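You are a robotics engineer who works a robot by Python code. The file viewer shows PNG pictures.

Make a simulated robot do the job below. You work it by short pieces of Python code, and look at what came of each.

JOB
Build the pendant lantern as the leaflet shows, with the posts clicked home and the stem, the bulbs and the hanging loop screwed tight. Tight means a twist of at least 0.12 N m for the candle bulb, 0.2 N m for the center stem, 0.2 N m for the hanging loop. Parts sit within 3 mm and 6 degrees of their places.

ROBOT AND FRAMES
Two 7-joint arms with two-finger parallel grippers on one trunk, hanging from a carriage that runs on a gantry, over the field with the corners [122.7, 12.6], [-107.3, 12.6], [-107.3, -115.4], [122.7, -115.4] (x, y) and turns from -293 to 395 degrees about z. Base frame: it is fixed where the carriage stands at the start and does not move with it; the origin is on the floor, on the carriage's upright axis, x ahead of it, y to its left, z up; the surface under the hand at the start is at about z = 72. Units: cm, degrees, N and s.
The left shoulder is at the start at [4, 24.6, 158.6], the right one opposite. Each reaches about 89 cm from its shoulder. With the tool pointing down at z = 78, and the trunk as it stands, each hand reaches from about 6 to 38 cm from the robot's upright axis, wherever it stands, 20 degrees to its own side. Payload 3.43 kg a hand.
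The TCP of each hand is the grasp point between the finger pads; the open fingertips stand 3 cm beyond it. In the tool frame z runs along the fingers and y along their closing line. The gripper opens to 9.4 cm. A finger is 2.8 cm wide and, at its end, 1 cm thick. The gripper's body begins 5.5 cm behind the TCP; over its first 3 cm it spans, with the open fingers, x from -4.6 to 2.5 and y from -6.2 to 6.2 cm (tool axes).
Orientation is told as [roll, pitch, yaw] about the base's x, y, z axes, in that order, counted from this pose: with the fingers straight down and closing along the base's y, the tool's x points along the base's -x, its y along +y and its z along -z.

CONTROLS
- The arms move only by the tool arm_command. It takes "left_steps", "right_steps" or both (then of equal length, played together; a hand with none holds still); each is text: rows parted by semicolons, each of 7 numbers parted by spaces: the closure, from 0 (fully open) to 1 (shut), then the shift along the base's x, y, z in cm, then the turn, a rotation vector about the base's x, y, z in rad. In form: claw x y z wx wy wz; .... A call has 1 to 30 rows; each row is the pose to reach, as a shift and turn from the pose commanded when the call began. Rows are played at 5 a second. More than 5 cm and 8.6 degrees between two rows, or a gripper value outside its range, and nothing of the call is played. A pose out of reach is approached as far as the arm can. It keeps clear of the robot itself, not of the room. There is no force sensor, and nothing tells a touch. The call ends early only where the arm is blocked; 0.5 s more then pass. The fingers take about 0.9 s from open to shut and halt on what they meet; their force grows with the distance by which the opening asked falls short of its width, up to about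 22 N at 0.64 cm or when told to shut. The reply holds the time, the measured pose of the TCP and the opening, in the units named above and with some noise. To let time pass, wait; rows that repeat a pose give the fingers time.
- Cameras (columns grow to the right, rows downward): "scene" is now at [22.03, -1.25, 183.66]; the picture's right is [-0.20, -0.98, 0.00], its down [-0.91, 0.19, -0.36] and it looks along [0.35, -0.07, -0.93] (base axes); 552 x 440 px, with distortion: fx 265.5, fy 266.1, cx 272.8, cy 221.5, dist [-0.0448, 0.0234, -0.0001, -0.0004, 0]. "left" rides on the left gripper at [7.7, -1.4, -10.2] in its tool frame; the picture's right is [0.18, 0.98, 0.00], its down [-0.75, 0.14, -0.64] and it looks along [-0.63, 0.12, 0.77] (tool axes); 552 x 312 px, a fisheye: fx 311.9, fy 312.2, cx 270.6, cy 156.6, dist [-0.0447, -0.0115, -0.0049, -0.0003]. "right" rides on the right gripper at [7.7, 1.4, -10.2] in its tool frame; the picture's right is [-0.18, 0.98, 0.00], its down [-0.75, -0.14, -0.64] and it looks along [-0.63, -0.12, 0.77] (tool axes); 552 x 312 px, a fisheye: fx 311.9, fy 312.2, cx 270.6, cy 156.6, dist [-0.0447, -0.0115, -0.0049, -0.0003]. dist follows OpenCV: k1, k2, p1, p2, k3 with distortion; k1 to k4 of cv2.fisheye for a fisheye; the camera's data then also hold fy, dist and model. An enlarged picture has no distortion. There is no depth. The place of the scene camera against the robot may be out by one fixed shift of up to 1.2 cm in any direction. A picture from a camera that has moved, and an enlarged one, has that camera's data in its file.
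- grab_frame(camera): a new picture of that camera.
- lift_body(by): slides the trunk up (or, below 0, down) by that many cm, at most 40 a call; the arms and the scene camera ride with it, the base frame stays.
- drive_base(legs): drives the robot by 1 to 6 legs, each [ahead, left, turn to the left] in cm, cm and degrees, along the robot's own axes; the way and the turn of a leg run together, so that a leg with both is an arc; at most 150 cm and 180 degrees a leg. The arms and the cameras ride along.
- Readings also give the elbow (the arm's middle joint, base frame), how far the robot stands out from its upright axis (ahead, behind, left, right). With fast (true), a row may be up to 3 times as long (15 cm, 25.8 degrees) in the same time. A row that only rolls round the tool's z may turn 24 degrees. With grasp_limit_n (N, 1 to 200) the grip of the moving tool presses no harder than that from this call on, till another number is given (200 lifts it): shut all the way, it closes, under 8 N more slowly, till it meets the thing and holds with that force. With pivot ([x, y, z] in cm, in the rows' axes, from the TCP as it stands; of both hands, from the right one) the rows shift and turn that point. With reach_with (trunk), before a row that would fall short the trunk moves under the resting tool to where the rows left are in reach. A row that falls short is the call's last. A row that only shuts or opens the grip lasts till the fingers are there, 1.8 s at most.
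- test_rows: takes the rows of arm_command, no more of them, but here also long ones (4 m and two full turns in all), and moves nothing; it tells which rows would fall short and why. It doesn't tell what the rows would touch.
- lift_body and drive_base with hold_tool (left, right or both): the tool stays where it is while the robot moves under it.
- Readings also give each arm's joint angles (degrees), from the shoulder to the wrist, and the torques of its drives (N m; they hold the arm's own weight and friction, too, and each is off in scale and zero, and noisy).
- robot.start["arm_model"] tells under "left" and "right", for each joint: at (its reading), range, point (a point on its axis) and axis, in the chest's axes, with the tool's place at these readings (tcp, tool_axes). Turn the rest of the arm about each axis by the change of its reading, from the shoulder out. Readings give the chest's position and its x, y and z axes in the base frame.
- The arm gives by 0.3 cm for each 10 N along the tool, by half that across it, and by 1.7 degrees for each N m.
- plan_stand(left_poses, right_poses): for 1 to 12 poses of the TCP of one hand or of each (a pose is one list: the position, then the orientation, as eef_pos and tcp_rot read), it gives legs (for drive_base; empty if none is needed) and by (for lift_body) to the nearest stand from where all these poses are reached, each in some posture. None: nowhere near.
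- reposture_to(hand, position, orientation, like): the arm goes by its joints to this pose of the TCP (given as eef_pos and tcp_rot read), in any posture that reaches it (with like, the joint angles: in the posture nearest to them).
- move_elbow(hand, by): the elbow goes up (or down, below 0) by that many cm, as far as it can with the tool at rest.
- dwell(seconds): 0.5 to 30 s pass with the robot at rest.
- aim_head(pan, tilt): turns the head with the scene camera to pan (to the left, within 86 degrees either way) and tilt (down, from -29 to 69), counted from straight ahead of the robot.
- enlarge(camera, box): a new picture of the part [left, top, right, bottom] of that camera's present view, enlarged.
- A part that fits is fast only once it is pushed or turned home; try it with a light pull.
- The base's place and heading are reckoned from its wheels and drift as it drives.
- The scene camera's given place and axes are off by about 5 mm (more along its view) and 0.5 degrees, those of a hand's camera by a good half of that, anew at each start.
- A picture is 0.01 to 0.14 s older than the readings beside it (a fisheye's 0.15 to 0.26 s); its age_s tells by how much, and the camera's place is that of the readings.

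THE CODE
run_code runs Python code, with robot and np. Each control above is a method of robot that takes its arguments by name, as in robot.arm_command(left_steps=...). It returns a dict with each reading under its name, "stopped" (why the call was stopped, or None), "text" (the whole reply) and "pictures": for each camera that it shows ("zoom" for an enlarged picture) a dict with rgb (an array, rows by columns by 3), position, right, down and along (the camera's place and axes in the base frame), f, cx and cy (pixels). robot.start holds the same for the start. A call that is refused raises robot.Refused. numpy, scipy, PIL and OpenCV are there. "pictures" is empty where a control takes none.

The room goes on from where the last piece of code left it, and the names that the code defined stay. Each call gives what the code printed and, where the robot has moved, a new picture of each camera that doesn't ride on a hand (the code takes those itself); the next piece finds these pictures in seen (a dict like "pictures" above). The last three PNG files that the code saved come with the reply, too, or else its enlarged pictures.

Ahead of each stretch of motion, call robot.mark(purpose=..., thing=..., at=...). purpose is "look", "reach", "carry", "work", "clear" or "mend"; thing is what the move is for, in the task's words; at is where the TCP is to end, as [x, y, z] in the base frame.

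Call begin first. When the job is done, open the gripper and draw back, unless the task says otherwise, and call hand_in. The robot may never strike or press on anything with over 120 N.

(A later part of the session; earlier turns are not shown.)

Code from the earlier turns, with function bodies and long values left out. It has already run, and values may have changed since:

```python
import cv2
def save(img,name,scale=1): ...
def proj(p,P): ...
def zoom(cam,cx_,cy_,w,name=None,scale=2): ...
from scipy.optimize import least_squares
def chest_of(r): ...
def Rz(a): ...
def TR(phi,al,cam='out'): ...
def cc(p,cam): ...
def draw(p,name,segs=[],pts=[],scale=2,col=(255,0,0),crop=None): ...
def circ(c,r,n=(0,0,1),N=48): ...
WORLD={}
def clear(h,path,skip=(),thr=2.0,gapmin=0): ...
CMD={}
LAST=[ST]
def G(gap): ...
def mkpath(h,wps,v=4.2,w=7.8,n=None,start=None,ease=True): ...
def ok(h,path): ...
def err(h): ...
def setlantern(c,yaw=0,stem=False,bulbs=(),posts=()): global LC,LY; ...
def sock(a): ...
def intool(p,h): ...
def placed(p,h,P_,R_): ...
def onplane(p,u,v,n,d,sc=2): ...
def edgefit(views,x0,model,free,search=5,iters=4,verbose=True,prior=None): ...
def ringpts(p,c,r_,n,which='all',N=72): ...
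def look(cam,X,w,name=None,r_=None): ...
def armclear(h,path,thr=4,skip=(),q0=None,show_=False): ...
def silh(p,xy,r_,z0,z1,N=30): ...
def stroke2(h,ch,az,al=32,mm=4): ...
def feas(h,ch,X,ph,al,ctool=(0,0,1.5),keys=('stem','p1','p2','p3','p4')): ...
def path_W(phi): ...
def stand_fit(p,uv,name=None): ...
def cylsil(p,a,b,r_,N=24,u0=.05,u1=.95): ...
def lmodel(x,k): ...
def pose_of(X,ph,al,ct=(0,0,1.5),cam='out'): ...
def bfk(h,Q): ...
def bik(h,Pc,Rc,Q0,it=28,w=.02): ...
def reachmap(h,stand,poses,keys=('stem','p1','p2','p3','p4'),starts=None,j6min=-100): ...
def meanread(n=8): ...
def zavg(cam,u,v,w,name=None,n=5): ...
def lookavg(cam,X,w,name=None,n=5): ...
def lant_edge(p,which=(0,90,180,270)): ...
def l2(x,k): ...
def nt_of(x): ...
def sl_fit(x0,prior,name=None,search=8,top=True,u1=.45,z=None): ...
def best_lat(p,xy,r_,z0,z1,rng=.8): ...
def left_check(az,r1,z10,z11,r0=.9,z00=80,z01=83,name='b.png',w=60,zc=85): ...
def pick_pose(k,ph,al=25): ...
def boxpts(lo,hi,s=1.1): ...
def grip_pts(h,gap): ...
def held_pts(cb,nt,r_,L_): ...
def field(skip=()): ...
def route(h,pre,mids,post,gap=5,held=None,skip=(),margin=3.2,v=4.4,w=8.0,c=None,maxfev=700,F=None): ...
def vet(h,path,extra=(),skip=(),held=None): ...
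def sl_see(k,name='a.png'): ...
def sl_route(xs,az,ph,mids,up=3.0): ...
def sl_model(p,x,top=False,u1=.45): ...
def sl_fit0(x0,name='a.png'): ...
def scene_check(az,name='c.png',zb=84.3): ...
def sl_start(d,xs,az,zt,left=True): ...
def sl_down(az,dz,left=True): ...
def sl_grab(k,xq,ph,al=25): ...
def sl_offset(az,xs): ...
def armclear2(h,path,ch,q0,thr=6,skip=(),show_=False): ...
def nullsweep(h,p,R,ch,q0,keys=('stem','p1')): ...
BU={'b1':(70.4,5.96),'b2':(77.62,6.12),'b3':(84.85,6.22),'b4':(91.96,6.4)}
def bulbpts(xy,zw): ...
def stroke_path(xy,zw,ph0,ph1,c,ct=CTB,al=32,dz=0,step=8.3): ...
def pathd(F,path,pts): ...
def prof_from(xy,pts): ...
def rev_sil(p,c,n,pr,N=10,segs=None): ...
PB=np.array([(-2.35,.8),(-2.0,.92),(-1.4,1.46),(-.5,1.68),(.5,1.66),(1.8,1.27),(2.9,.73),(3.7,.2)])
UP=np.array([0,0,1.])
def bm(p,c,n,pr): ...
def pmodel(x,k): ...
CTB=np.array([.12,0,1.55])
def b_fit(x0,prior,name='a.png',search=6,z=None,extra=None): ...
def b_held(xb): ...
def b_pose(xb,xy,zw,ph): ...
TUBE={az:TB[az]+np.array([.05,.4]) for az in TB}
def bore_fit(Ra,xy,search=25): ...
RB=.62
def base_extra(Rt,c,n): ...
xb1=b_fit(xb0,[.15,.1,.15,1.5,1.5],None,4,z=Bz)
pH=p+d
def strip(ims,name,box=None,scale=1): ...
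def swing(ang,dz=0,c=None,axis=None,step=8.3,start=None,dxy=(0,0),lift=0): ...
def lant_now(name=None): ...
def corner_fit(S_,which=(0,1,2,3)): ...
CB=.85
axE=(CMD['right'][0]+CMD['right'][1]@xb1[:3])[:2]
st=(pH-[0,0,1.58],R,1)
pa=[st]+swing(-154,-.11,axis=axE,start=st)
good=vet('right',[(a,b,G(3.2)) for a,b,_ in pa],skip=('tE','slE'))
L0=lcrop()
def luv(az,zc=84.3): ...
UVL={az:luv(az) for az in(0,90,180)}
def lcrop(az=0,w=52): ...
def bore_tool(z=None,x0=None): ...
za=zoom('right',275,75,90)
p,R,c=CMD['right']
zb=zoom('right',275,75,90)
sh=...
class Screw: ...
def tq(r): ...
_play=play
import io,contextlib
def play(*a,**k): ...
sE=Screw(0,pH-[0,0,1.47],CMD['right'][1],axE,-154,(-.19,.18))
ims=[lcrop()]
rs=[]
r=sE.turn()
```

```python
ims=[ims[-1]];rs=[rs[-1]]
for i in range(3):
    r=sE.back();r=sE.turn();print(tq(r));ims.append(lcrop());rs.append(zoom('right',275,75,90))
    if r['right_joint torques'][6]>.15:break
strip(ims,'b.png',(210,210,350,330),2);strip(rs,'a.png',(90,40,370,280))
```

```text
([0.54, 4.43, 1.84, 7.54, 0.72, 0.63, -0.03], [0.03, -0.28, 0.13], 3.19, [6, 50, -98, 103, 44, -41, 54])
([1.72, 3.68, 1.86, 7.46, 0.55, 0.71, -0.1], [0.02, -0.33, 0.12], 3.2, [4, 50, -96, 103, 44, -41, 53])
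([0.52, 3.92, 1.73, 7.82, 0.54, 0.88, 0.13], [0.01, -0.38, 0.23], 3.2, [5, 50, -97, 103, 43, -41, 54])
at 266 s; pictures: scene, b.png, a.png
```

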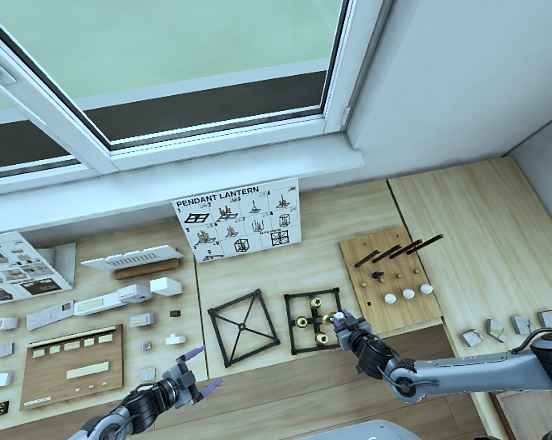

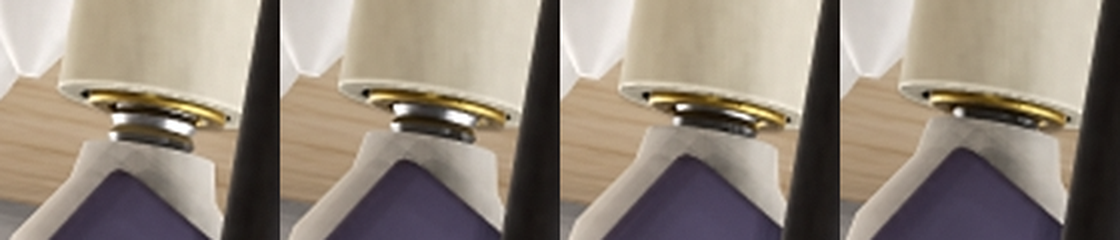

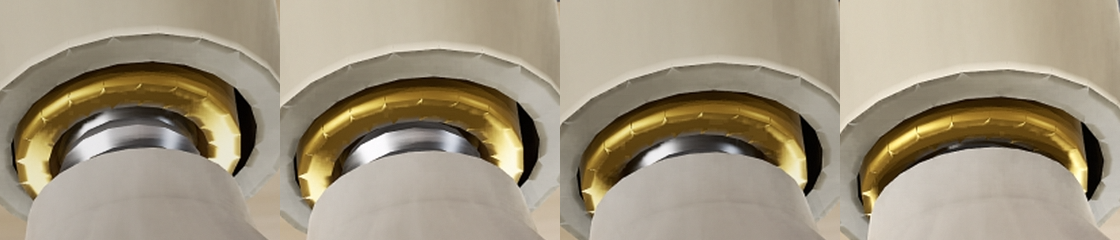

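```python
ims=[ims[-1]];rs=[rs[-1]]
r=sE.back();print(tq(r));r=sE.turn(-77);print(tq(r));ims.append(lcrop());rs.append(zoom('right',275,75,90))
if r['right_joint torques'][6]<.15:
    r=sE.turn();print(tq(r));ims.append(lcrop());rs.append(zoom('right',275,75,90))
strip(ims,'b.png',(210,210,350,330),2);strip(rs,'a.png',(90,40,370,280))
```

```text
([8.72, 1.81, 4.23, 3.8, -0.4, 0.43, 0.02], [-0.15, -0.14, 0.17], 3.19, [56, 35, -124, 87, -48, 4, -22])
([3.86, 6.47, 3.26, 6.54, 0.34, 0.6, 0.14], [-0.09, -0.13, 0.14], 3.17, [32, 59, -106, 99, -9, -6, 21])
([0.38, 3.39, 1.57, 7.16, 0.35, 0.84, 0.18], [0.05, -0.28, 0.18], 3.17, [5, 50, -97, 103, 44, -41, 54])
at 277 s; pictures: scene, b.png, a.png
```

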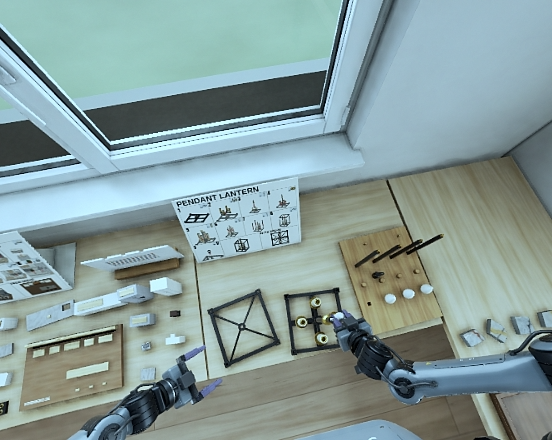

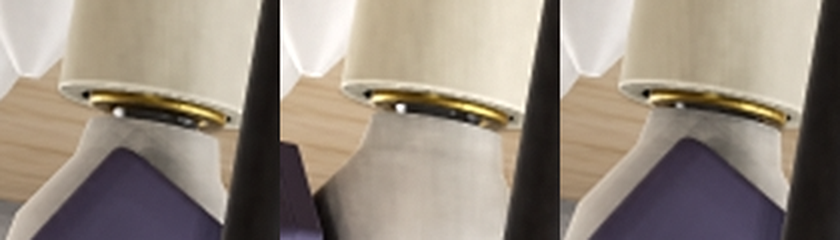

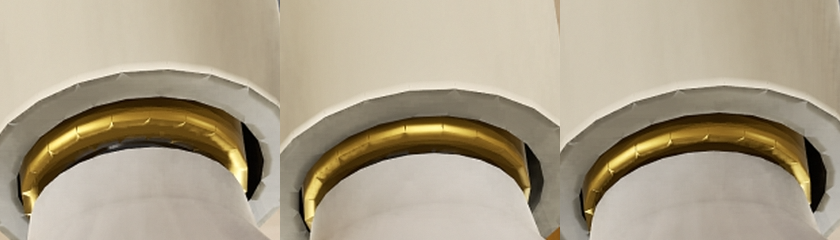

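```python
ims=[];rs=[]
r=sE.back();print(tq(r));ims.append(lcrop());rs.append(zoom('right',275,75,90));full=[zoom('right',275,110,170)]
for a in(-40,-80):
    r=sE.turn(a,feed=.5);print(a,tq(r));ims.append(lcrop());rs.append(zoom('right',275,75,90));full.append(zoom('right',275,110,170))
    if r['right_joint torques'][6]>.28:break
strip(ims,'b.png',(210,210,350,330),2);strip(rs,'a.png',(90,40,370,280));strip(full,'c.png',(100,100,400,552))
```

```text
([9.04, 2.23, 4.45, 3.75, -0.44, 0.66, -0.11], [-0.04, -0.1, 0.18], 3.17, [56, 34, -124, 86, -47, 4, -22])
-40 ([6.1, 3.92, 3.91, 4.59, 0.23, 0.27, -0.01], [-0.15, -0.24, 0.11], 3.17, [45, 50, -113, 93, -31, 2, 0])
-80 ([4.04, 5.53, 3.18, 6.78, 0.49, 0.85, -0.16], [-0.08, -0.17, 0.16], 3.17, [30, 59, -105, 100, -7, -7, 24])
at 287 s; pictures: scene, b.png, a.png, c.png
```

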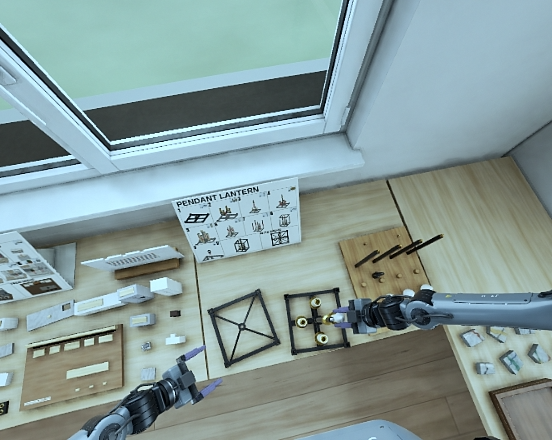

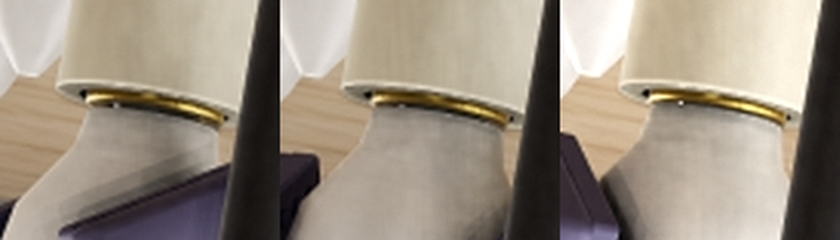

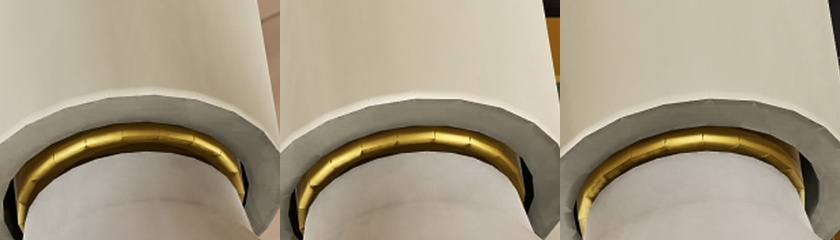

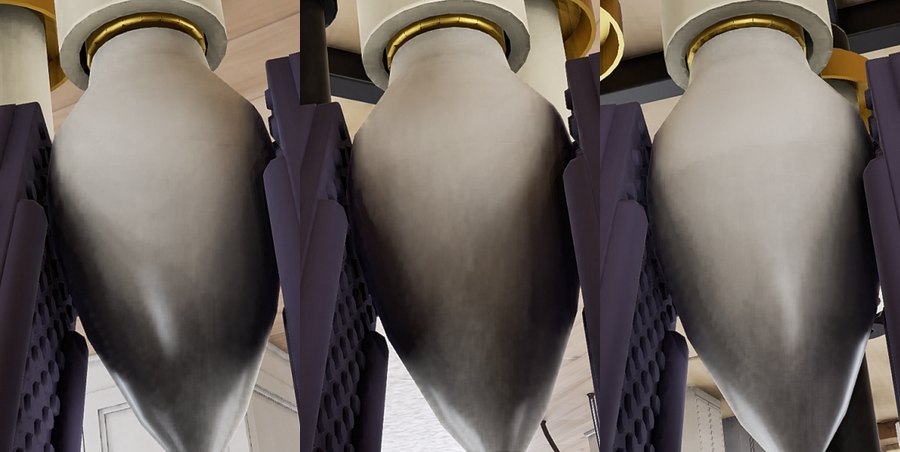

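```python
def hp(z,s0=1.0,s1=5):
    g=cv2.cvtColor(z['rgb'],cv2.COLOR_RGB2GRAY).astype(np.float32);b=cv2.GaussianBlur(g,(0,0),s1);return (cv2.GaussianBlur(g,(0,0),s0)-b)/(b+10)
def slip(za,zb,box=(205,190,305,330),rng=30):
    a=hp(za)[box[1]:box[3],box[0]:box[2]];b=hp(zb)[box[1]-8:box[3]+8,box[0]-rng:box[2]+rng]
    m=cv2.matchTemplate(b,a,cv2.TM_CCOEFF_NORMED);i=np.unravel_index(m.argmax(),m.shape);return round(float(m.max()),2),int(i[1]-rng),int(i[0]-8),round(float(m[6:11,rng-2:rng+3].max()),2)
z2=zoom('right',275,110,170)
print(slip(full[0],full[1]),slip(full[1],full[2]),slip(full[0],full[2]),slip(full[2],z2))
save(np.concatenate([np.repeat(np.clip(128+hp(z)[120:480,140:380]*6000,0,255).astype(np.uint8)[...,None],3,2) for z in full+[z2]],1),'a.png')
```

```text
(0.17, -1, -1, 0.17) (0.15, 11, -2, 0.06) (0.13, 30, 8, 0.06) (0.89, 0, 0, 0.89)
at 287 s; pictures: a.png
```

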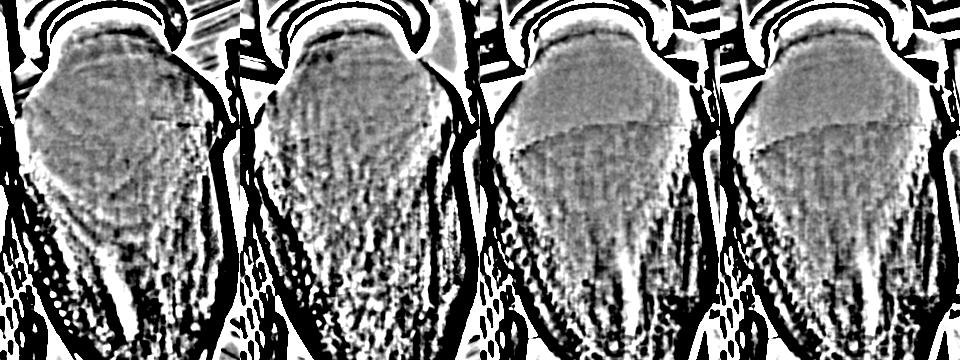

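```python
def neck_edge(z,x0=None):
    Rt=intool(z,'right');x0=xb1 if x0 is None else x0;n=nt_of(x0);c=x0[:3]+n*PB[0][0]
    im=z['rgb'].astype(np.float32);sat=cv2.GaussianBlur(im[...,2],(0,0),.7)
    uv=proj(Rt,circ(c,.88,n,90));i=uv[:,1].argmin();u0,v0=uv[i];xs_=np.arange(int(u0-85),int(u0+70));near=uv[(uv[:,1]<v0+45)];near=near[near[:,0].argsort()];ys=[]
    for x_ in xs_:
        y0=int(np.interp(x_,near[:,0],near[:,1]));col=sat[y0-12:y0+16,x_];g=col[2:]-col[:-2];k=np.clip(g.argmax(),1,len(g)-2);d=(g[k-1]-g[k+1])/(2*(g[k-1]-2*g[k]+g[k+1])-1e-6);ys.append(y0-12+k+1+d)
    return xs_,np.array(ys)
import PIL.Image,PIL.ImageDraw
def plot(curves,name,sx=5,sy=60,H=160):
    im=PIL.Image.new('RGB',(1000,H*len(curves)),'white');d=PIL.ImageDraw.Draw(im)
    for k,(x_,y_) in enumerate(curves):
        d.line([(0,H*k+H/2),(1000,H*k+H/2)],fill='gray');d.line([((a-x_[0])*sx+20,H*k+H/2+b*sy) for a,b in zip(x_,y_)],fill='red')
    im.save(name)
cv=[]
for z in rs:
    x_,y_=neck_edge(z);f=np.polyval(np.polyfit(x_-x_.mean(),y_,4),x_-x_.mean());cv.append((x_,y_-f))
plot(cv,'a.png');save(zoom('right',268,72,52)['rgb'],'b.png',2)
```

```text
at 287 s; pictures: a.png, b.png
```

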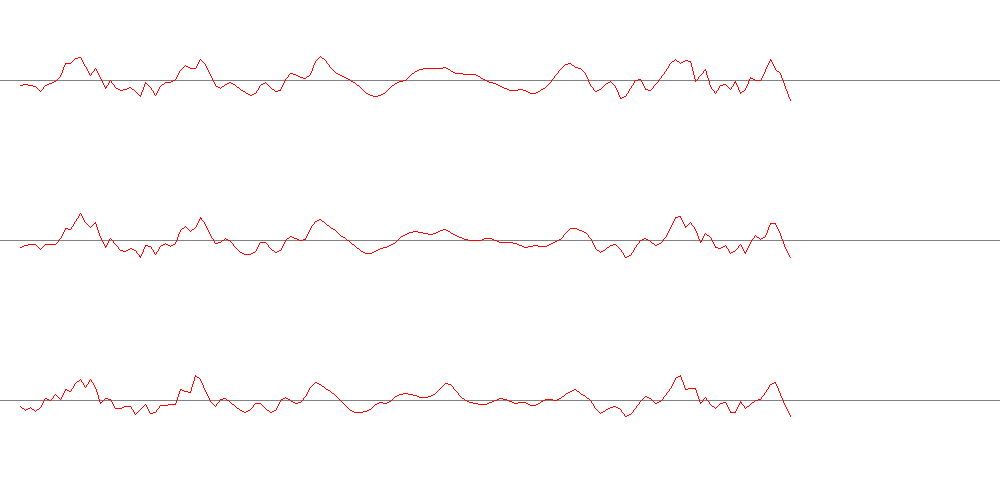

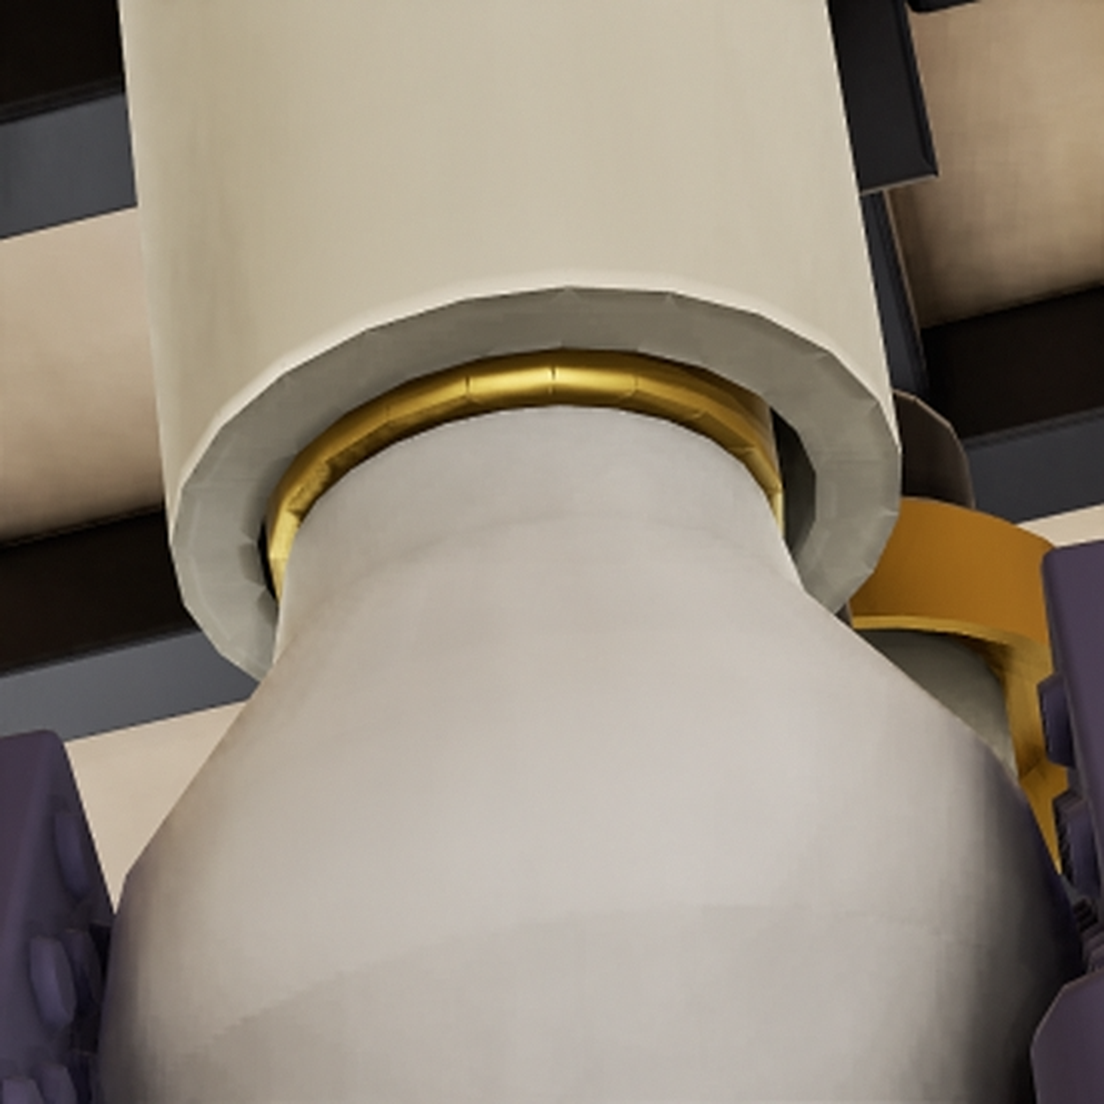

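```python
def phase(z,x0=None):
    x0=xb1 if x0 is None else x0;x_,y_=neck_edge(z,x0);Rt=intool(z,'right');n=nt_of(x0);c=x0[:3]+n*PB[0][0]
    e2=np.array([0,1.,0]);e1=np.cross(n,e2);e1/=np.linalg.norm(e1);e1*=np.sign(e1[0]);e2=np.cross(n,e1)
    q=np.array([onplane(Rt,a,b,n,c@n,1) for a,b in zip(x_,y_)])-c;a=q@e1;b=q@e2
    s=least_squares(lambda v:np.hypot(a-v[0],b-v[1])-.86,[0,0],loss='soft_l1',f_scale=.01);th=np.arctan2(b-s.x[1],a-s.x[0]);rr=s.fun
    res=np.clip(rr-np.polyval(np.polyfit(th,rr,4),th),-.008,.008);f=np.mean(res*np.exp(24j*th))
    return round(float(np.degrees(np.angle(f))/24),1),round(float(abs(f)*2000),1)
print([phase(z) for z in rs])
wrap=lambda d:(d+7.5)%15-7.5
ims=[ims[-1]];rs=[rs[-1]];ph0=phase(rs[-1])[0]
for a in(-102,-124,-146):
    r=sE.turn(a,feed=0);ims.append(lcrop());rs.append(zoom('right',275,75,90));f=phase(rs[-1]);print(a,tq(r),f)
    if abs(wrap(f[0]-ph0))>2.5:break
strip(ims,'b.png',(210,210,350,330),2);strip(rs,'a.png',(90,40,370,280))
```

```text
[(-3.2, 0.3), (-6.2, 0.3), (6.8, 0.3)]
-102 ([2.99, 5.45, 3.39, 7.16, 0.85, 0.84, 0.02], [-0.12, -0.36, 0.06], 3.17, [22, 60, -104, 102, 9, -15, 35]) (7.2, 0.3)
-124 ([2.1, 5.59, 2.66, 6.91, 0.91, 0.52, -0.04], [-0.04, -0.34, 0.04], 3.17, [13, 57, -100, 103, 23, -25, 44]) (-2.6, 0.1)
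at 289 s; pictures: scene, b.png, a.png
```

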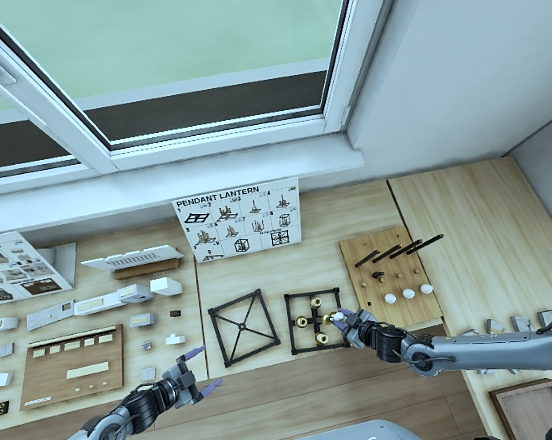

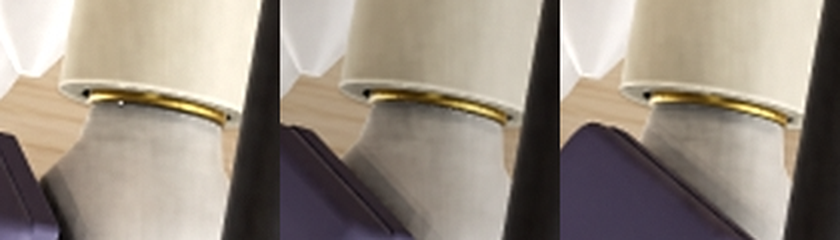

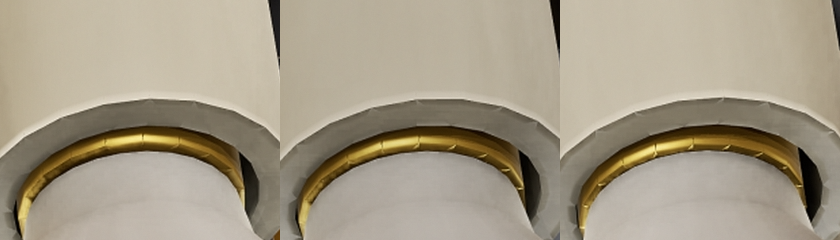

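```python
def neck_res(z,x0=None):
    x0=xb1 if x0 is None else x0;x_,y_=neck_edge(z,x0);Rt=intool(z,'right');n=nt_of(x0);c=x0[:3]+n*PB[0][0]
    e2=np.array([0,1.,0]);e1=np.cross(n,e2);e1/=np.linalg.norm(e1);e1*=np.sign(e1[0]);e2=np.cross(n,e1)
    q=np.array([onplane(Rt,a,b,n,c@n,1) for a,b in zip(x_,y_)])-c;a=q@e1;b=q@e2
    s=least_squares(lambda v:np.hypot(a-v[0],b-v[1])-.86,[0,0],loss='soft_l1',f_scale=.01);th=np.arctan2(b-s.x[1],a-s.x[0]);rr=s.fun
    return th,np.clip(rr-np.polyval(np.polyfit(th,rr,4),th),-.008,.008),s.x
cv=[]
for z in rs:
    th,res,cx_=neck_res(z);print(np.degrees(th[[0,-1]]).round(),cx_.round(2),[(N,round(abs(np.mean(res*np.exp(1j*N*th)))*2000,1),round(np.degrees(np.angle(np.mean(res*np.exp(1j*N*th))))/N,1)) for N in(16,20,22,24,26,28,30,32,36)])
    x_,y_=neck_edge(z);f=np.polyval(np.polyfit(x_-x_.mean(),y_,4),x_-x_.mean());cv.append((x_,y_-f))
plot(cv,'a.png')
```

```text
[ 30. -56.] [-0.05  0.01] [(16, np.float64(0.3), np.float64(4.7)), (20, np.float64(0.0), np.float64(6.3)), (22, np.float64(0.5), np.float64(8.1)), (24, np.float64(0.3), np.float64(6.8)), (26, np.float64(0.8), np.float64(-2.0)), (28, np.float64(1.7), np.float64(-2.6)), (30, np.float64(1.4), np.float64(-3.1)), (32, np.float64(0.4), np.float64(-2.7)), (36, np.float64(0.5), np.float64(-1.1))]
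[ 31. -56.] [-0.05  0.01] [(16, np.float64(0.3), np.float64(6.5)), (20, np.float64(0.1), np.float64(4.2)), (22, np.float64(0.6), np.float64(-8.1)), (24, np.float64(0.3), np.float64(7.2)), (26, np.float64(0.8), np.float64(-2.3)), (28, np.float64(1.7), np.float64(-2.7)), (30, np.float64(1.4), np.float64(-3.0)), (32, np.float64(0.5), np.float64(-2.0)), (36, np.float64(0.5), np.float64(-1.0))]
[ 31. -55.] [-0.04  0.  ] [(16, np.float64(0.4), np.float64(9.5)), (20, np.float64(0.3), np.float64(6.1)), (22, np.float64(0.4), np.float64(7.0)), (24, np.float64(0.1), np.float64(-2.6)), (26, np.float64(1.4), np.float64(-2.4)), (28, np.float64(2.4), np.float64(-2.9)), (30, np.float64(2.2), np.float64(-3.5)), (32, np.float64(1.1), np.float64(-4.4)), (36, np.float64(0.8), np.float64(2.6))]
at 289 s; pictures: a.png
```

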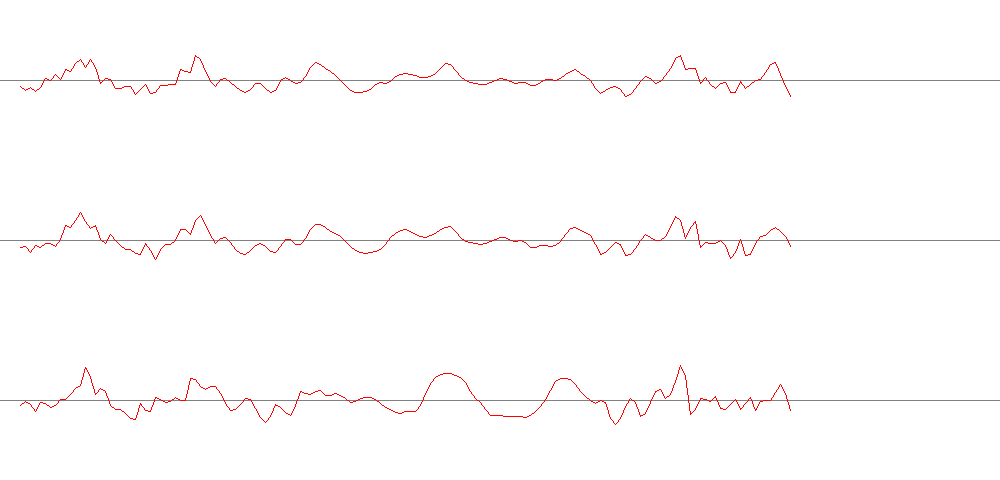

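```python
def phase(z,x0=None):
    th,res,_=neck_res(z,x0);f=np.mean(res*np.exp(28j*th));return round(float(np.degrees(np.angle(f))/28),1),round(float(abs(f)*2000),1)
wrap=lambda d:(d+6.43)%12.86-6.43
ims=[ims[-1]];rs=[rs[-1]];ph0=phase(rs[-1])[0]
for a in(-143,-158):
    r=sE.turn(a,feed=0);ims.append(lcrop());rs.append(zoom('right',275,75,90));f=phase(rs[-1]);print(a,tq(r),f)
    if abs(wrap(f[0]-ph0))>2:break
strip(ims,'b.png',(210,210,350,330),2);strip(rs,'a.png',(90,40,370,280))
```

```text
-143 ([1.38, 3.89, 2.5, 8.2, 0.8, 0.96, 0.16], [0.09, -0.19, 0.07], 3.17, [8, 53, -98, 103, 36, -35, 51]) (-2.8, 1.9)
-158 ([-0.12, 3.53, 1.26, 8.56, 0.27, 0.73, 0.06], [0.02, -0.01, 0.07], 3.18, [3, 49, -95, 102, 45, -42, 54]) (-0.1, 2.3)
at 291 s; pictures: scene, b.png, a.png
```

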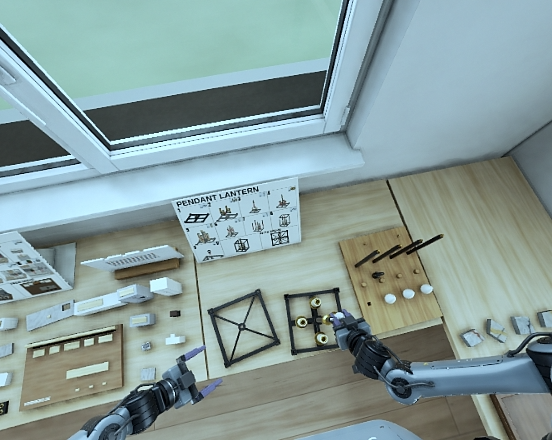

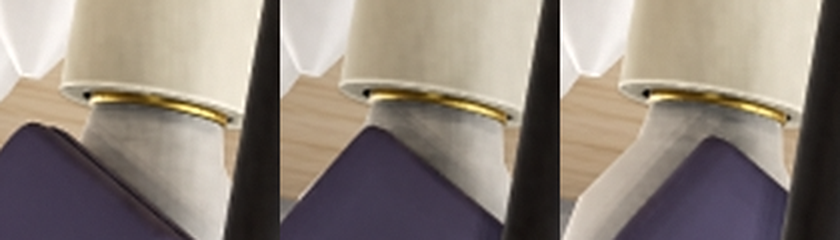

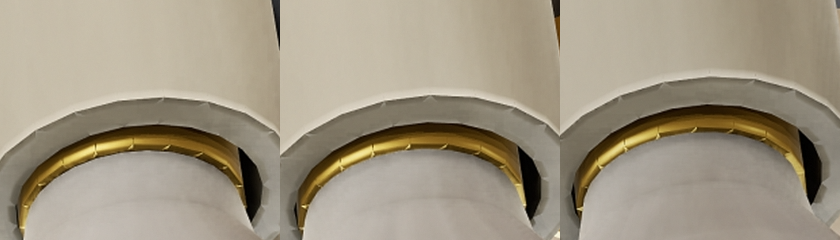

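```python
print(LAST[0]['right_joint angles'],LAST[0]['right_tcp_rot'])
r=sE.turn(-163,feed=0);za=zoom('right',275,75,90);fa=robot.grab_frame(camera='right')['pictures']['right'];wa=zoom('right',400,120,200)
print(tq(r),r['right_joint angles'],r['right_tcp_rot'],phase(za,xb1+[.15,0,0,0,0]))
p,R,c=CMD['right'];robot.mark(purpose='clear',thing='candle bulb',at=list(p))
r=play(right=[(p,R,G(4.3))],quiet=True);zb=zoom('right',275,75,90);fb=robot.grab_frame(camera='right')['pictures']['right'];wb=zoom('right',400,120,200)
print(tq(r),r['right_joint angles'],r['right_tcp_rot'])
strip([za,zb],'a.png');strip([fa,fb],'b.png')
```

```text
[3.4, 48.6, -95.0, 102.2, 45.0, -42.5, 54.4] [0.5, -31.2, 93.8]
([-0.55, 3.09, 0.64, 8.93, 0.31, 0.67, 0.17], [0.16, -0.07, 0.13], 3.11, [2, 47, -94, 102, 48, -45, 55]) [2.0, 46.9, -93.8, 101.7, 48.3, -44.6, 55.4] [0.6, -31.4, 88.6] (-2.8, 1.9)
([-0.09, 4.06, 1.63, 6.93, 0.61, 0.2, -0.04], [-0.15, -0.27, 0.23], 4.34, [2, 47, -94, 102, 49, -45, 55]) [1.9, 46.6, -94.0, 101.6, 49.0, -44.7, 54.9] [0.8, -31.5, 88.5]
at 292 s; pictures: scene, a.png, b.png
```

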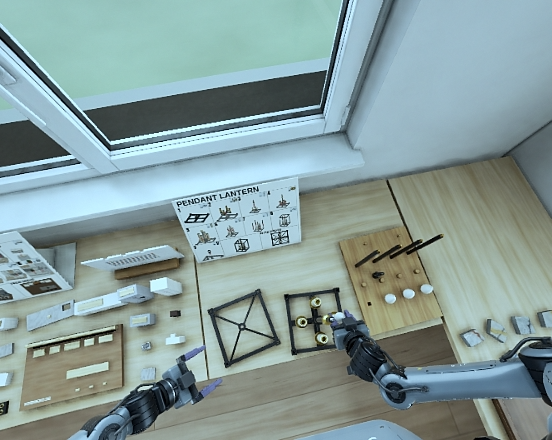

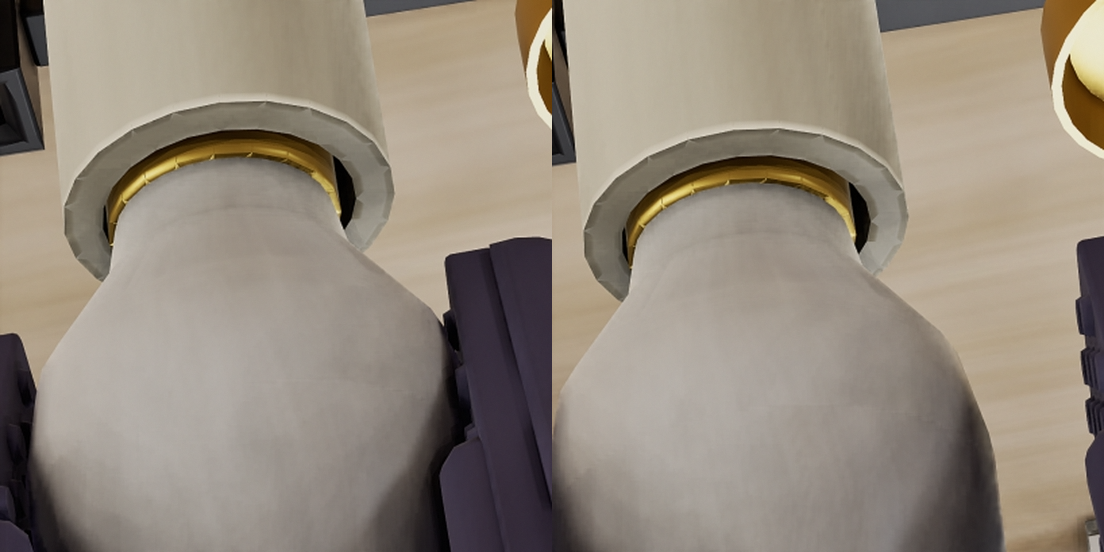

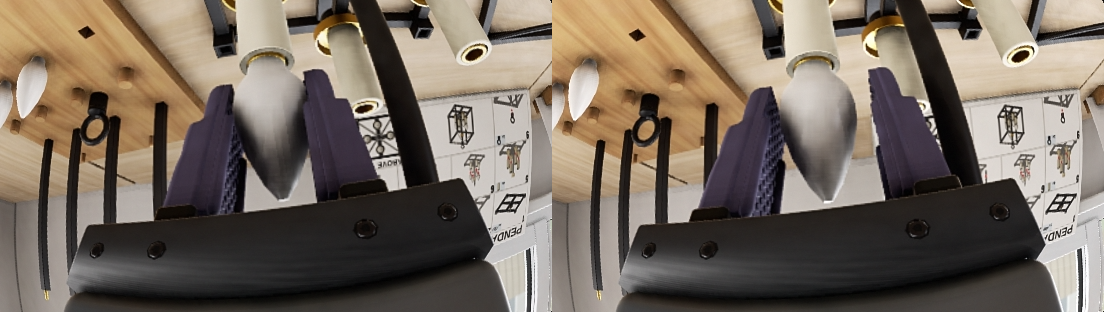

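```python
robot.mark(purpose='work',thing='candle bulb',at=list(sE.pose(-150,sE.adv)[0]))
sE.adv+=.03
r=sE.back(-122,opened=True,F=16);rs=[zoom('right',275,75,90)];print(tq(r),phase(rs[-1]))
for a in(-137,-145):
    r=sE.turn(a,feed=0);rs.append(zoom('right',275,75,90));print(a,tq(r),phase(rs[-1]))
strip(rs,'a.png',(90,40,370,280))
```

```text
([0.61, 5.81, 1.21, 6.91, 0.25, 0.48, -0.08], [-0.17, -0.26, 0.09], 3.13, [14, 58, -100, 103, 22, -24, 44]) (-3.7, 2.5)
-137 ([0.06, 5.29, 1.01, 7.76, 0.35, 0.51, 0.28], [-0.1, -0.08, 0.11], 3.17, [10, 55, -99, 103, 31, -32, 49]) (-3.5, 0.6)
-145 ([-0.01, 4.62, 1.17, 7.74, 0.5, 0.45, 0.33], [-0.05, -0.29, 0.23], 3.18, [7, 53, -98, 103, 36, -36, 52]) (-6.3, 1.0)
at 297 s; pictures: scene, a.png
```

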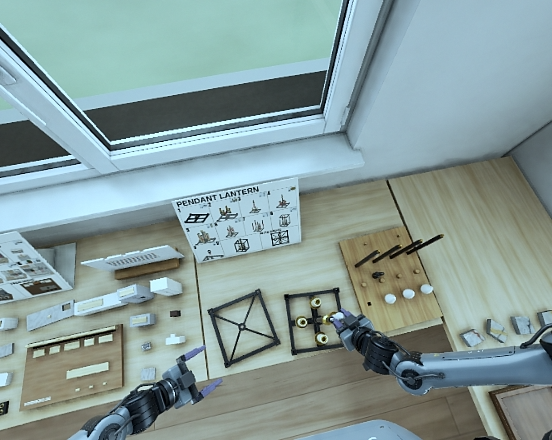

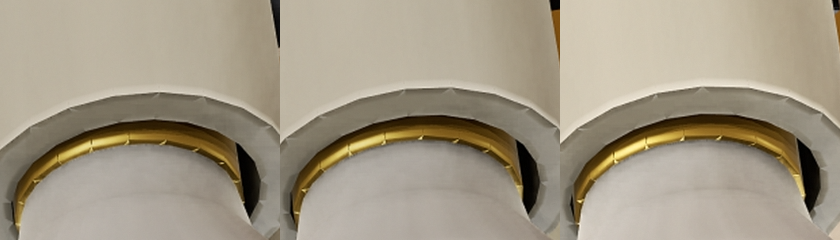

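```python
robot.mark(purpose='clear',thing='candle bulb',at=list(CMD['right'][0]))
p,R,c=CMD['right'];r=play(right=[(p,R,G(4.6))],quiet=True)
WORLD['bulbE']=bulbpts(sock(0),85.95)
OFF=np.array([0,.42,0])
def b_pick(k,ph): return pose_of(np.r_[BU[k]+OFF[:2],76.02],ph,32,CTB)
for ph in(-30,-40,-50,-60): print(ph,clear('right',[b_pick('b2',ph)+(G(4.6),)],thr=2.5,skip=('b2','board')))
p1_,R1_=b_pick('b2',-45)
path=route('right',[(p-R[:,2]*3.5+[0,0,1],R,G(4.8))],[(67,1,88,-58,32)],[(p1_-R1_[:,2]*2.5+[0,0,2.5],R1_,G(5.0))],maxfev=300)
good=vet('right',path,[(p1_,R1_,0)])
pe,Re=b_pose(xb1,TUBE[90],88.0,162)
car=mkpath('right',[(p1_+[0,0,4],R1_,1),((66,9,89),TR(20,28),1),((56,14,92),TR(90,28),1),(pe+[0,0,1.2],Re,1),(pe,Re,1)],start=(p1_,R1_,1))
ch0=chest_of(LAST[0]);a=armclear2('right',path+[(p1_,R1_,1)]+car,ch0,LAST[0]['right_joint angles']);print(a)
for i in range(2):
    a=armclear2('right',stroke_path(sock(90),86,162,7,1),ch0,a[1]);print(a)
    a=armclear2('right',stroke_path(sock(90),86,7,162,1),ch0,a[1]);print(a)
print(ok('right',path+[(p1_,R1_,1)]+car+stroke_path(sock(90),86,162,7,1)))
```

```text
-30 {'g2': (1.83, 't2', 0), 'b3': (0.88, 'body', 0), 'table': (1.76, '', 0)}
-40 {'g2': (2.08, 't2', 0), 'b3': (0.84, 'body', 0), 'table': (1.76, '', 0)}
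-50 {'g2': (2.46, 't2', 0), 'b3': (0.95, 'c2', 0), 'table': (1.76, '', 0)}
-60 {'b3': (1.03, 'f2', 0), 'table': (1.76, '', 0)}
mids [[58.7, 1.2, 93.3, -70.2, 31.9]] short 0.0
9 rows {'stem': (1.41, 't1', 0), 'bulbE': (0.7, 't1', 0), 'b2': (1.41, 't1', 8), 'b3': (2.25, 'f2', 8)} ({}, [11.0, 63.0, -94.0, 71.0, 17.0, 15.0, 49.0], 0.0) 
every row is in reach
({'p2': (5.6, 19), 'p1': (4.5, 21)}, [61.0, -1.0, -134.0, 76.0, -73.0, -12.0, -74.0], 0.0, 11)
({}, [28.0, 49.0, -86.0, 91.0, -31.0, -5.0, 12.0], 0.0, 11)
({}, [57.0, -2.0, -133.0, 70.0, -74.0, -13.0, -76.0], 0.0, 10)
({}, [28.0, 49.0, -86.0, 91.0, -31.0, -5.0, 12.0], 0.0, 11)
({}, [57.0, -2.0, -133.0, 70.0, -74.0, -13.0, -76.0], 0.0, 10)
every row is in reach
at 298 s; pictures: scene
```

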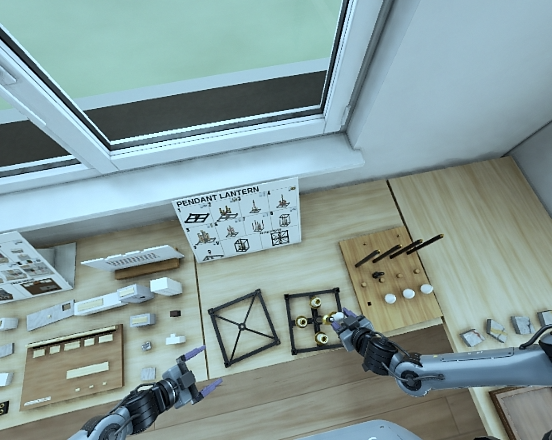

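```python
p1_,R1_=b_pick('b2',-55)
path=mkpath('right',[(p-R[:,2]*4.5+[0,0,.8],R,G(4.8)),((62,.3,91.5),TR(-68,32),None),((73,2,87),TR(-60,32),None),(p1_-R1_[:,2]*2.5+[0,0,2.5],R1_,G(5.0))],v=4.2)
good=vet('right',path,[(p1_,R1_,0)]);assert good
print(pathd(field(),path,grip_pts('right',4.8)).round(1))
robot.mark(purpose='reach',thing='candle bulb',at=list(p1_))
play(right=path)
def b_see(k,name='a.png'):
    p,R,c=CMD['right'];Bz=placed(zoom('right',280,85,170),'right',p,R);x0=np.r_[BU[k]+OFF[:2],76.02]
    g=cv2.GaussianBlur(Bz['rgb'].astype(np.float32),(0,0),1.2);gm=np.sqrt(np.sqrt((cv2.Sobel(g,cv2.CV_32F,1,0)**2+cv2.Sobel(g,cv2.CV_32F,0,1)**2).sum(2)));best=(-1,)
    P0=np.concatenate([a[m] for a,m in bm(Bz,x0,UP,PB)])
    for dx in np.arange(-.6,.61,.05):
        for dy in np.arange(-.6,.61,.05):
            uv=proj(Bz,P0+[dx,dy,0]).astype(np.float32);sc=cv2.remap(gm,uv[None,:,0],uv[None,:,1],cv2.INTER_LINEAR).mean()
            if sc>best[0]:best=(sc,x0+[dx,dy,0])
    x=edgefit([Bz],best[1],lambda x,j:bm(Bz,np.array(x[:3]),UP,PB),[0,1,2],search=4,iters=5,prior=[.2,.2,.08])
    draw(Bz,name,[s[0] for s in bm(Bz,x,UP,PB)]);print('vs scene',x[:2]-BU[k]);return x
xq=b_see('b2')
```

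```text
9 rows {'stem': (1.39, 'f1', 0), 'bulbE': (0.69, 't2', 0), 'b2': (1.17, 't2', 7), 'b3': (1.98, 'f2', 8)} ({}, [8.0, 63.0, -94.0, 73.0, 22.0, 8.0, 57.0], 0.0) 
every row is in reach
[0.8 1.5 1.8 4.1 7.2 5.8 2.6 1.1 1.3]
r t 300.5 pos [78.67, 4.45, 82.24] err [-0.14 -0.33  0.22] [-0.23  0.15 -0.34] gap 4.97 q [10.9, 63.5, -98.9, 73.4, 24.2, 7.6, 58.9] tau [1.84, 11.05, 1.85, 1.85, 0.75, 0.18, -0.07]
fit [77.675, 6.695, 76.113] med 0.48 n 142
vs scene [0.04 0.66]
at 301 s; pictures: scene, a.png
```

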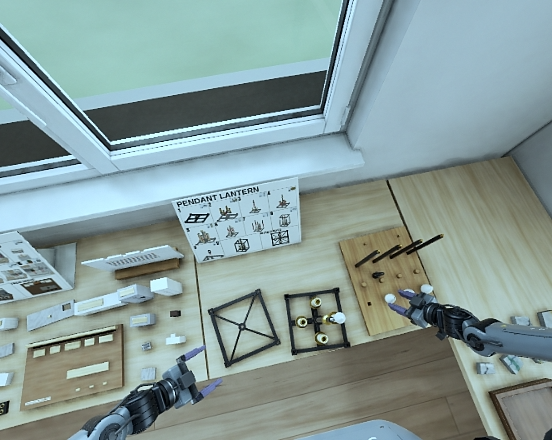

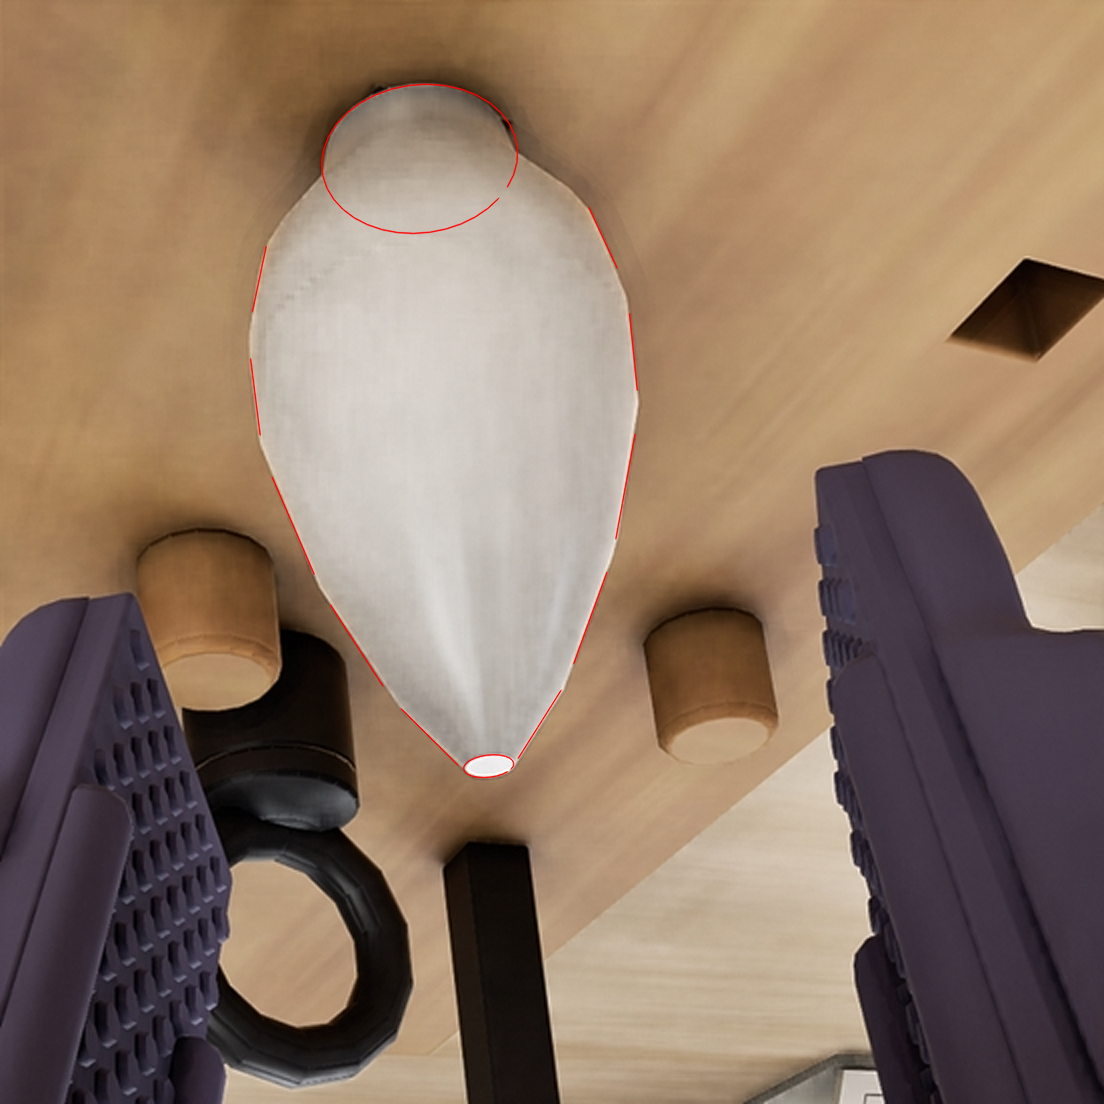

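```python
LOOPPIC=[placed(zoom('right',215,130,110),'right',*CMD['right'][:2])]
def b_grab(k,xq,ph):
    pg,Rg=pose_of(np.array(xq),ph,32,CTB)
    play(right=mkpath('right',[(pg-Rg[:,2]*1.2+[0,0,.8],Rg,G(4.6)),(pg,Rg,G(4.2))],v=2.4),quiet=True);play(right=[(pg,Rg,1)],grasp_limit_n=10)
    WORLD.pop(k);x=b_fit(np.r_[CTB+[-.03,.03,0],31.5,.2],[.2,.1,.2,.8,.8]);return x
xb=b_grab('b2',xq,-55)
p,R,c=CMD['right'];pe,Re=b_pose(xb,TUBE[90],87.9,162)
path=route('right',[(p+[0,0,1.2],R,1),(p+[0,0,3],R,1)],[(71,5,86,-15,28),(61,11,91,50,26),(54,14,92,110,28)],[(pe+[0,0,1.2],Re,1),(pe,Re,1)],gap=3.2,held=b_held(xb),maxfev=900)
good=vet('right',[(a,b,G(3.2)) for a,b,_ in path],stroke_path(TUBE[90],86,162,7,1)[::2])
```

```text
r t 304.4 pos [77.95, 5.84, 77.8] err [-0.14 -0.27  0.31] [-0.19  0.28 -0.39] gap 3.14 q [11.6, 54.2, -100.3, 60.0, 24.8, 10.6, 62.7] tau [1.85, 9.69, 1.76, 1.04, 0.84, 0.19, -0.04]
fit [0.19, 0.013, 1.664, 31.414, -0.254] med 0.41 n 71
mids [[69.8, 5.4, 86.3, -5.2, 27.0], [58.2, 8.5, 94.4, 53.0, 23.8], [54.4, 12.3, 93.4, 108.7, 26.8]] short 0.0
30 rows {'b3': (2.36, 'f2', 0), 'stem': (1.78, 'body', 29)} ({}, [61.0, -1.0, -134.0, 76.0, -74.0, -12.0, -74.0], 0.0) 
every row is in reach
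at 304 s; pictures: scene, a.png
```

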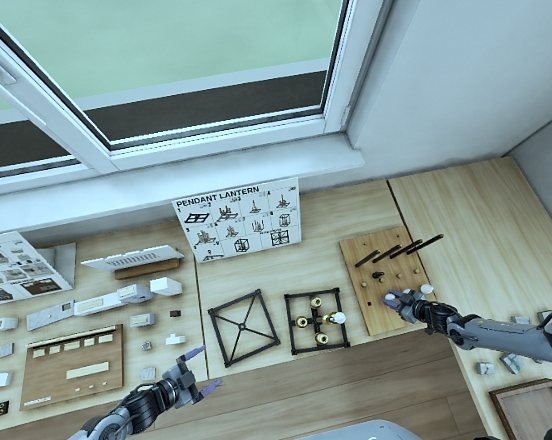

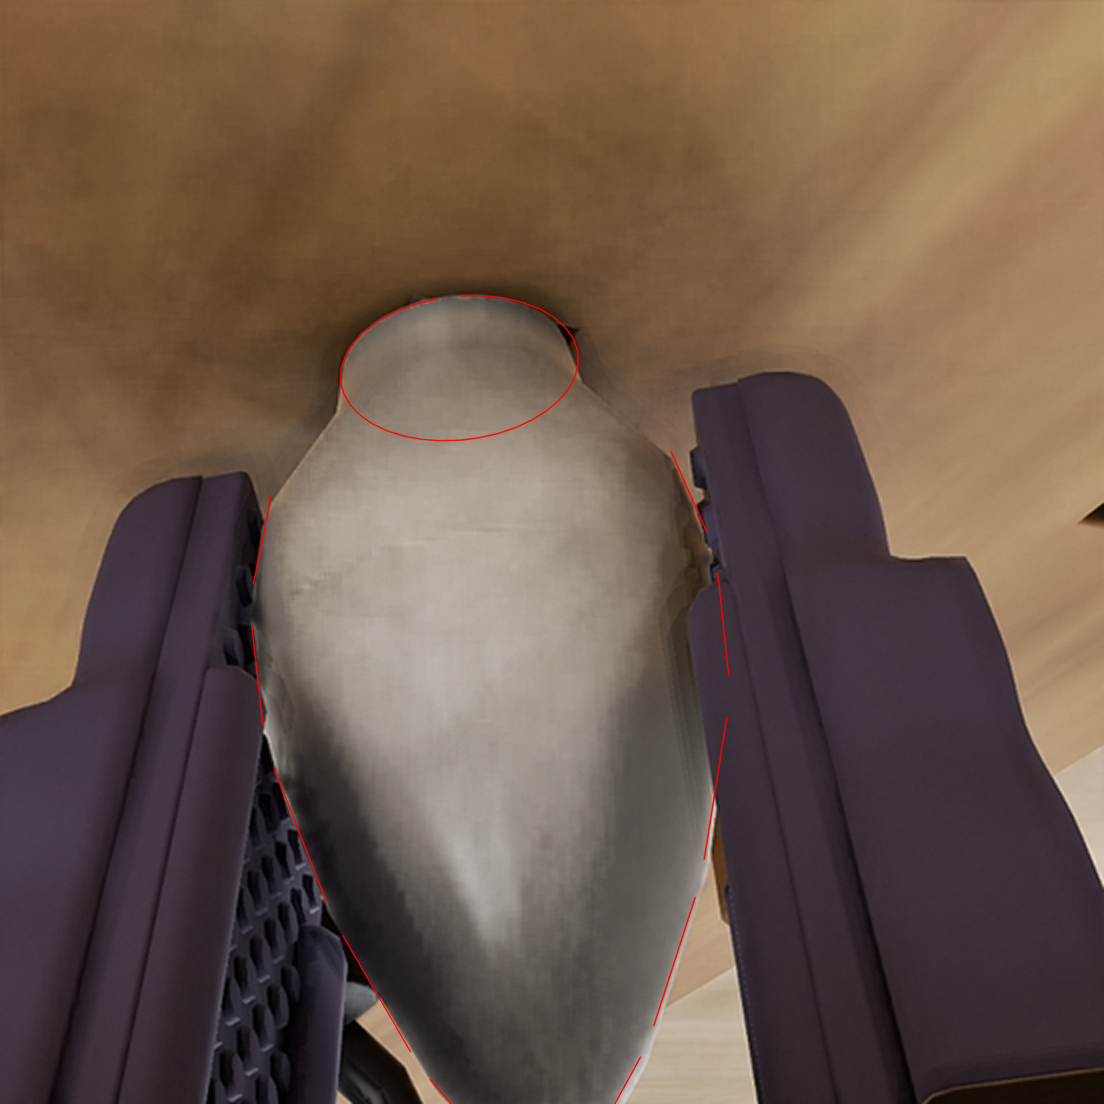

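```python
robot.mark(purpose='carry',thing='candle bulb',at=list(pe+[0,0,-1.1]))
play(right=path)
def b_offset(az,xb):
    p,R,c=CMD['right'];Bz=zoom('right',280,90,150);Ra=placed(Bz,'right',p,R)
    x1=b_fit(xb,[.1,.05,.1,.8,.8],None,4,z=Bz);cb=p+R@x1[:3];nb=R@nt_of(x1)
    x0,mod=bore_fit(Ra,TUBE[az])
    def model(x,k):
        t=np.array(x[:3]);s=np.array([x[3],x[4],x[2]-.13])
        return [ringpts(Ra,t,RB,UP,'all',48),ringpts(Ra,s,1.27,UP,'near',48),ringpts(Ra,s,.97,UP,'near',48)]+silh(Ra,x[3:5],1.27,x[2]-1.6,x[2]-.4,14)
    xf=edgefit([Ra],np.r_[x0,x0[:2]],model,[0,1,2,3,4],search=6,iters=6,prior=[.5,.5,.5,.5,.5])
    zt=83.67-err('right')[2];o=Ra['position'];tz=o+(x0-o)*(zt-o[2])/(x0[2]-o[2]);base=cb-nb*3.3
    draw(Ra,'a.png',[s[0] for s in model(xf,0)+base_extra(Ra,cb,nb)+bm(Ra,cb,nb,PB)])
    print('belly',cb,'up',nb.round(3),'\nneed by size',(xf[:2]-base[:2]).round(2),'z',xf[2].round(2),'| by height',(tz-base)[:2].round(2),'z',round(zt,2));return Ra,x1,cb
Ra,xb1,cb=b_offset(90,xb)
Lz=cc(look('left',np.r_[sock(90),86],60,'b.png'),'left')
```

```text
r t 310.9 pos [49.55, 10.77, 89.57] err [-0.08 -0.28  0.15] [ 0.65  0.12 -0.49] gap 3.14 q [62.3, -2.9, -137.3, 76.7, -71.6, -9.8, -70.8] tau [9.75, -1.79, 4.31, 2.4, -0.74, 0.0, 0.03]
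fit [0.196, -0.008, 1.715, 31.019, -0.016] med 0.39 n 43
fit [50.548, 10.802, 83.5] med 0.74 n 46
fit [50.363, 10.883, 83.677, 50.329, 10.897] med 0.27 n 114
belly [50.31 10.81 87.85] up [-0.01  0.01  1.  ] 
need by size [0.03 0.09] z 83.68 | by height [0.2  0.02] z 83.52
at 311 s; pictures: scene, a.png, b.png
```

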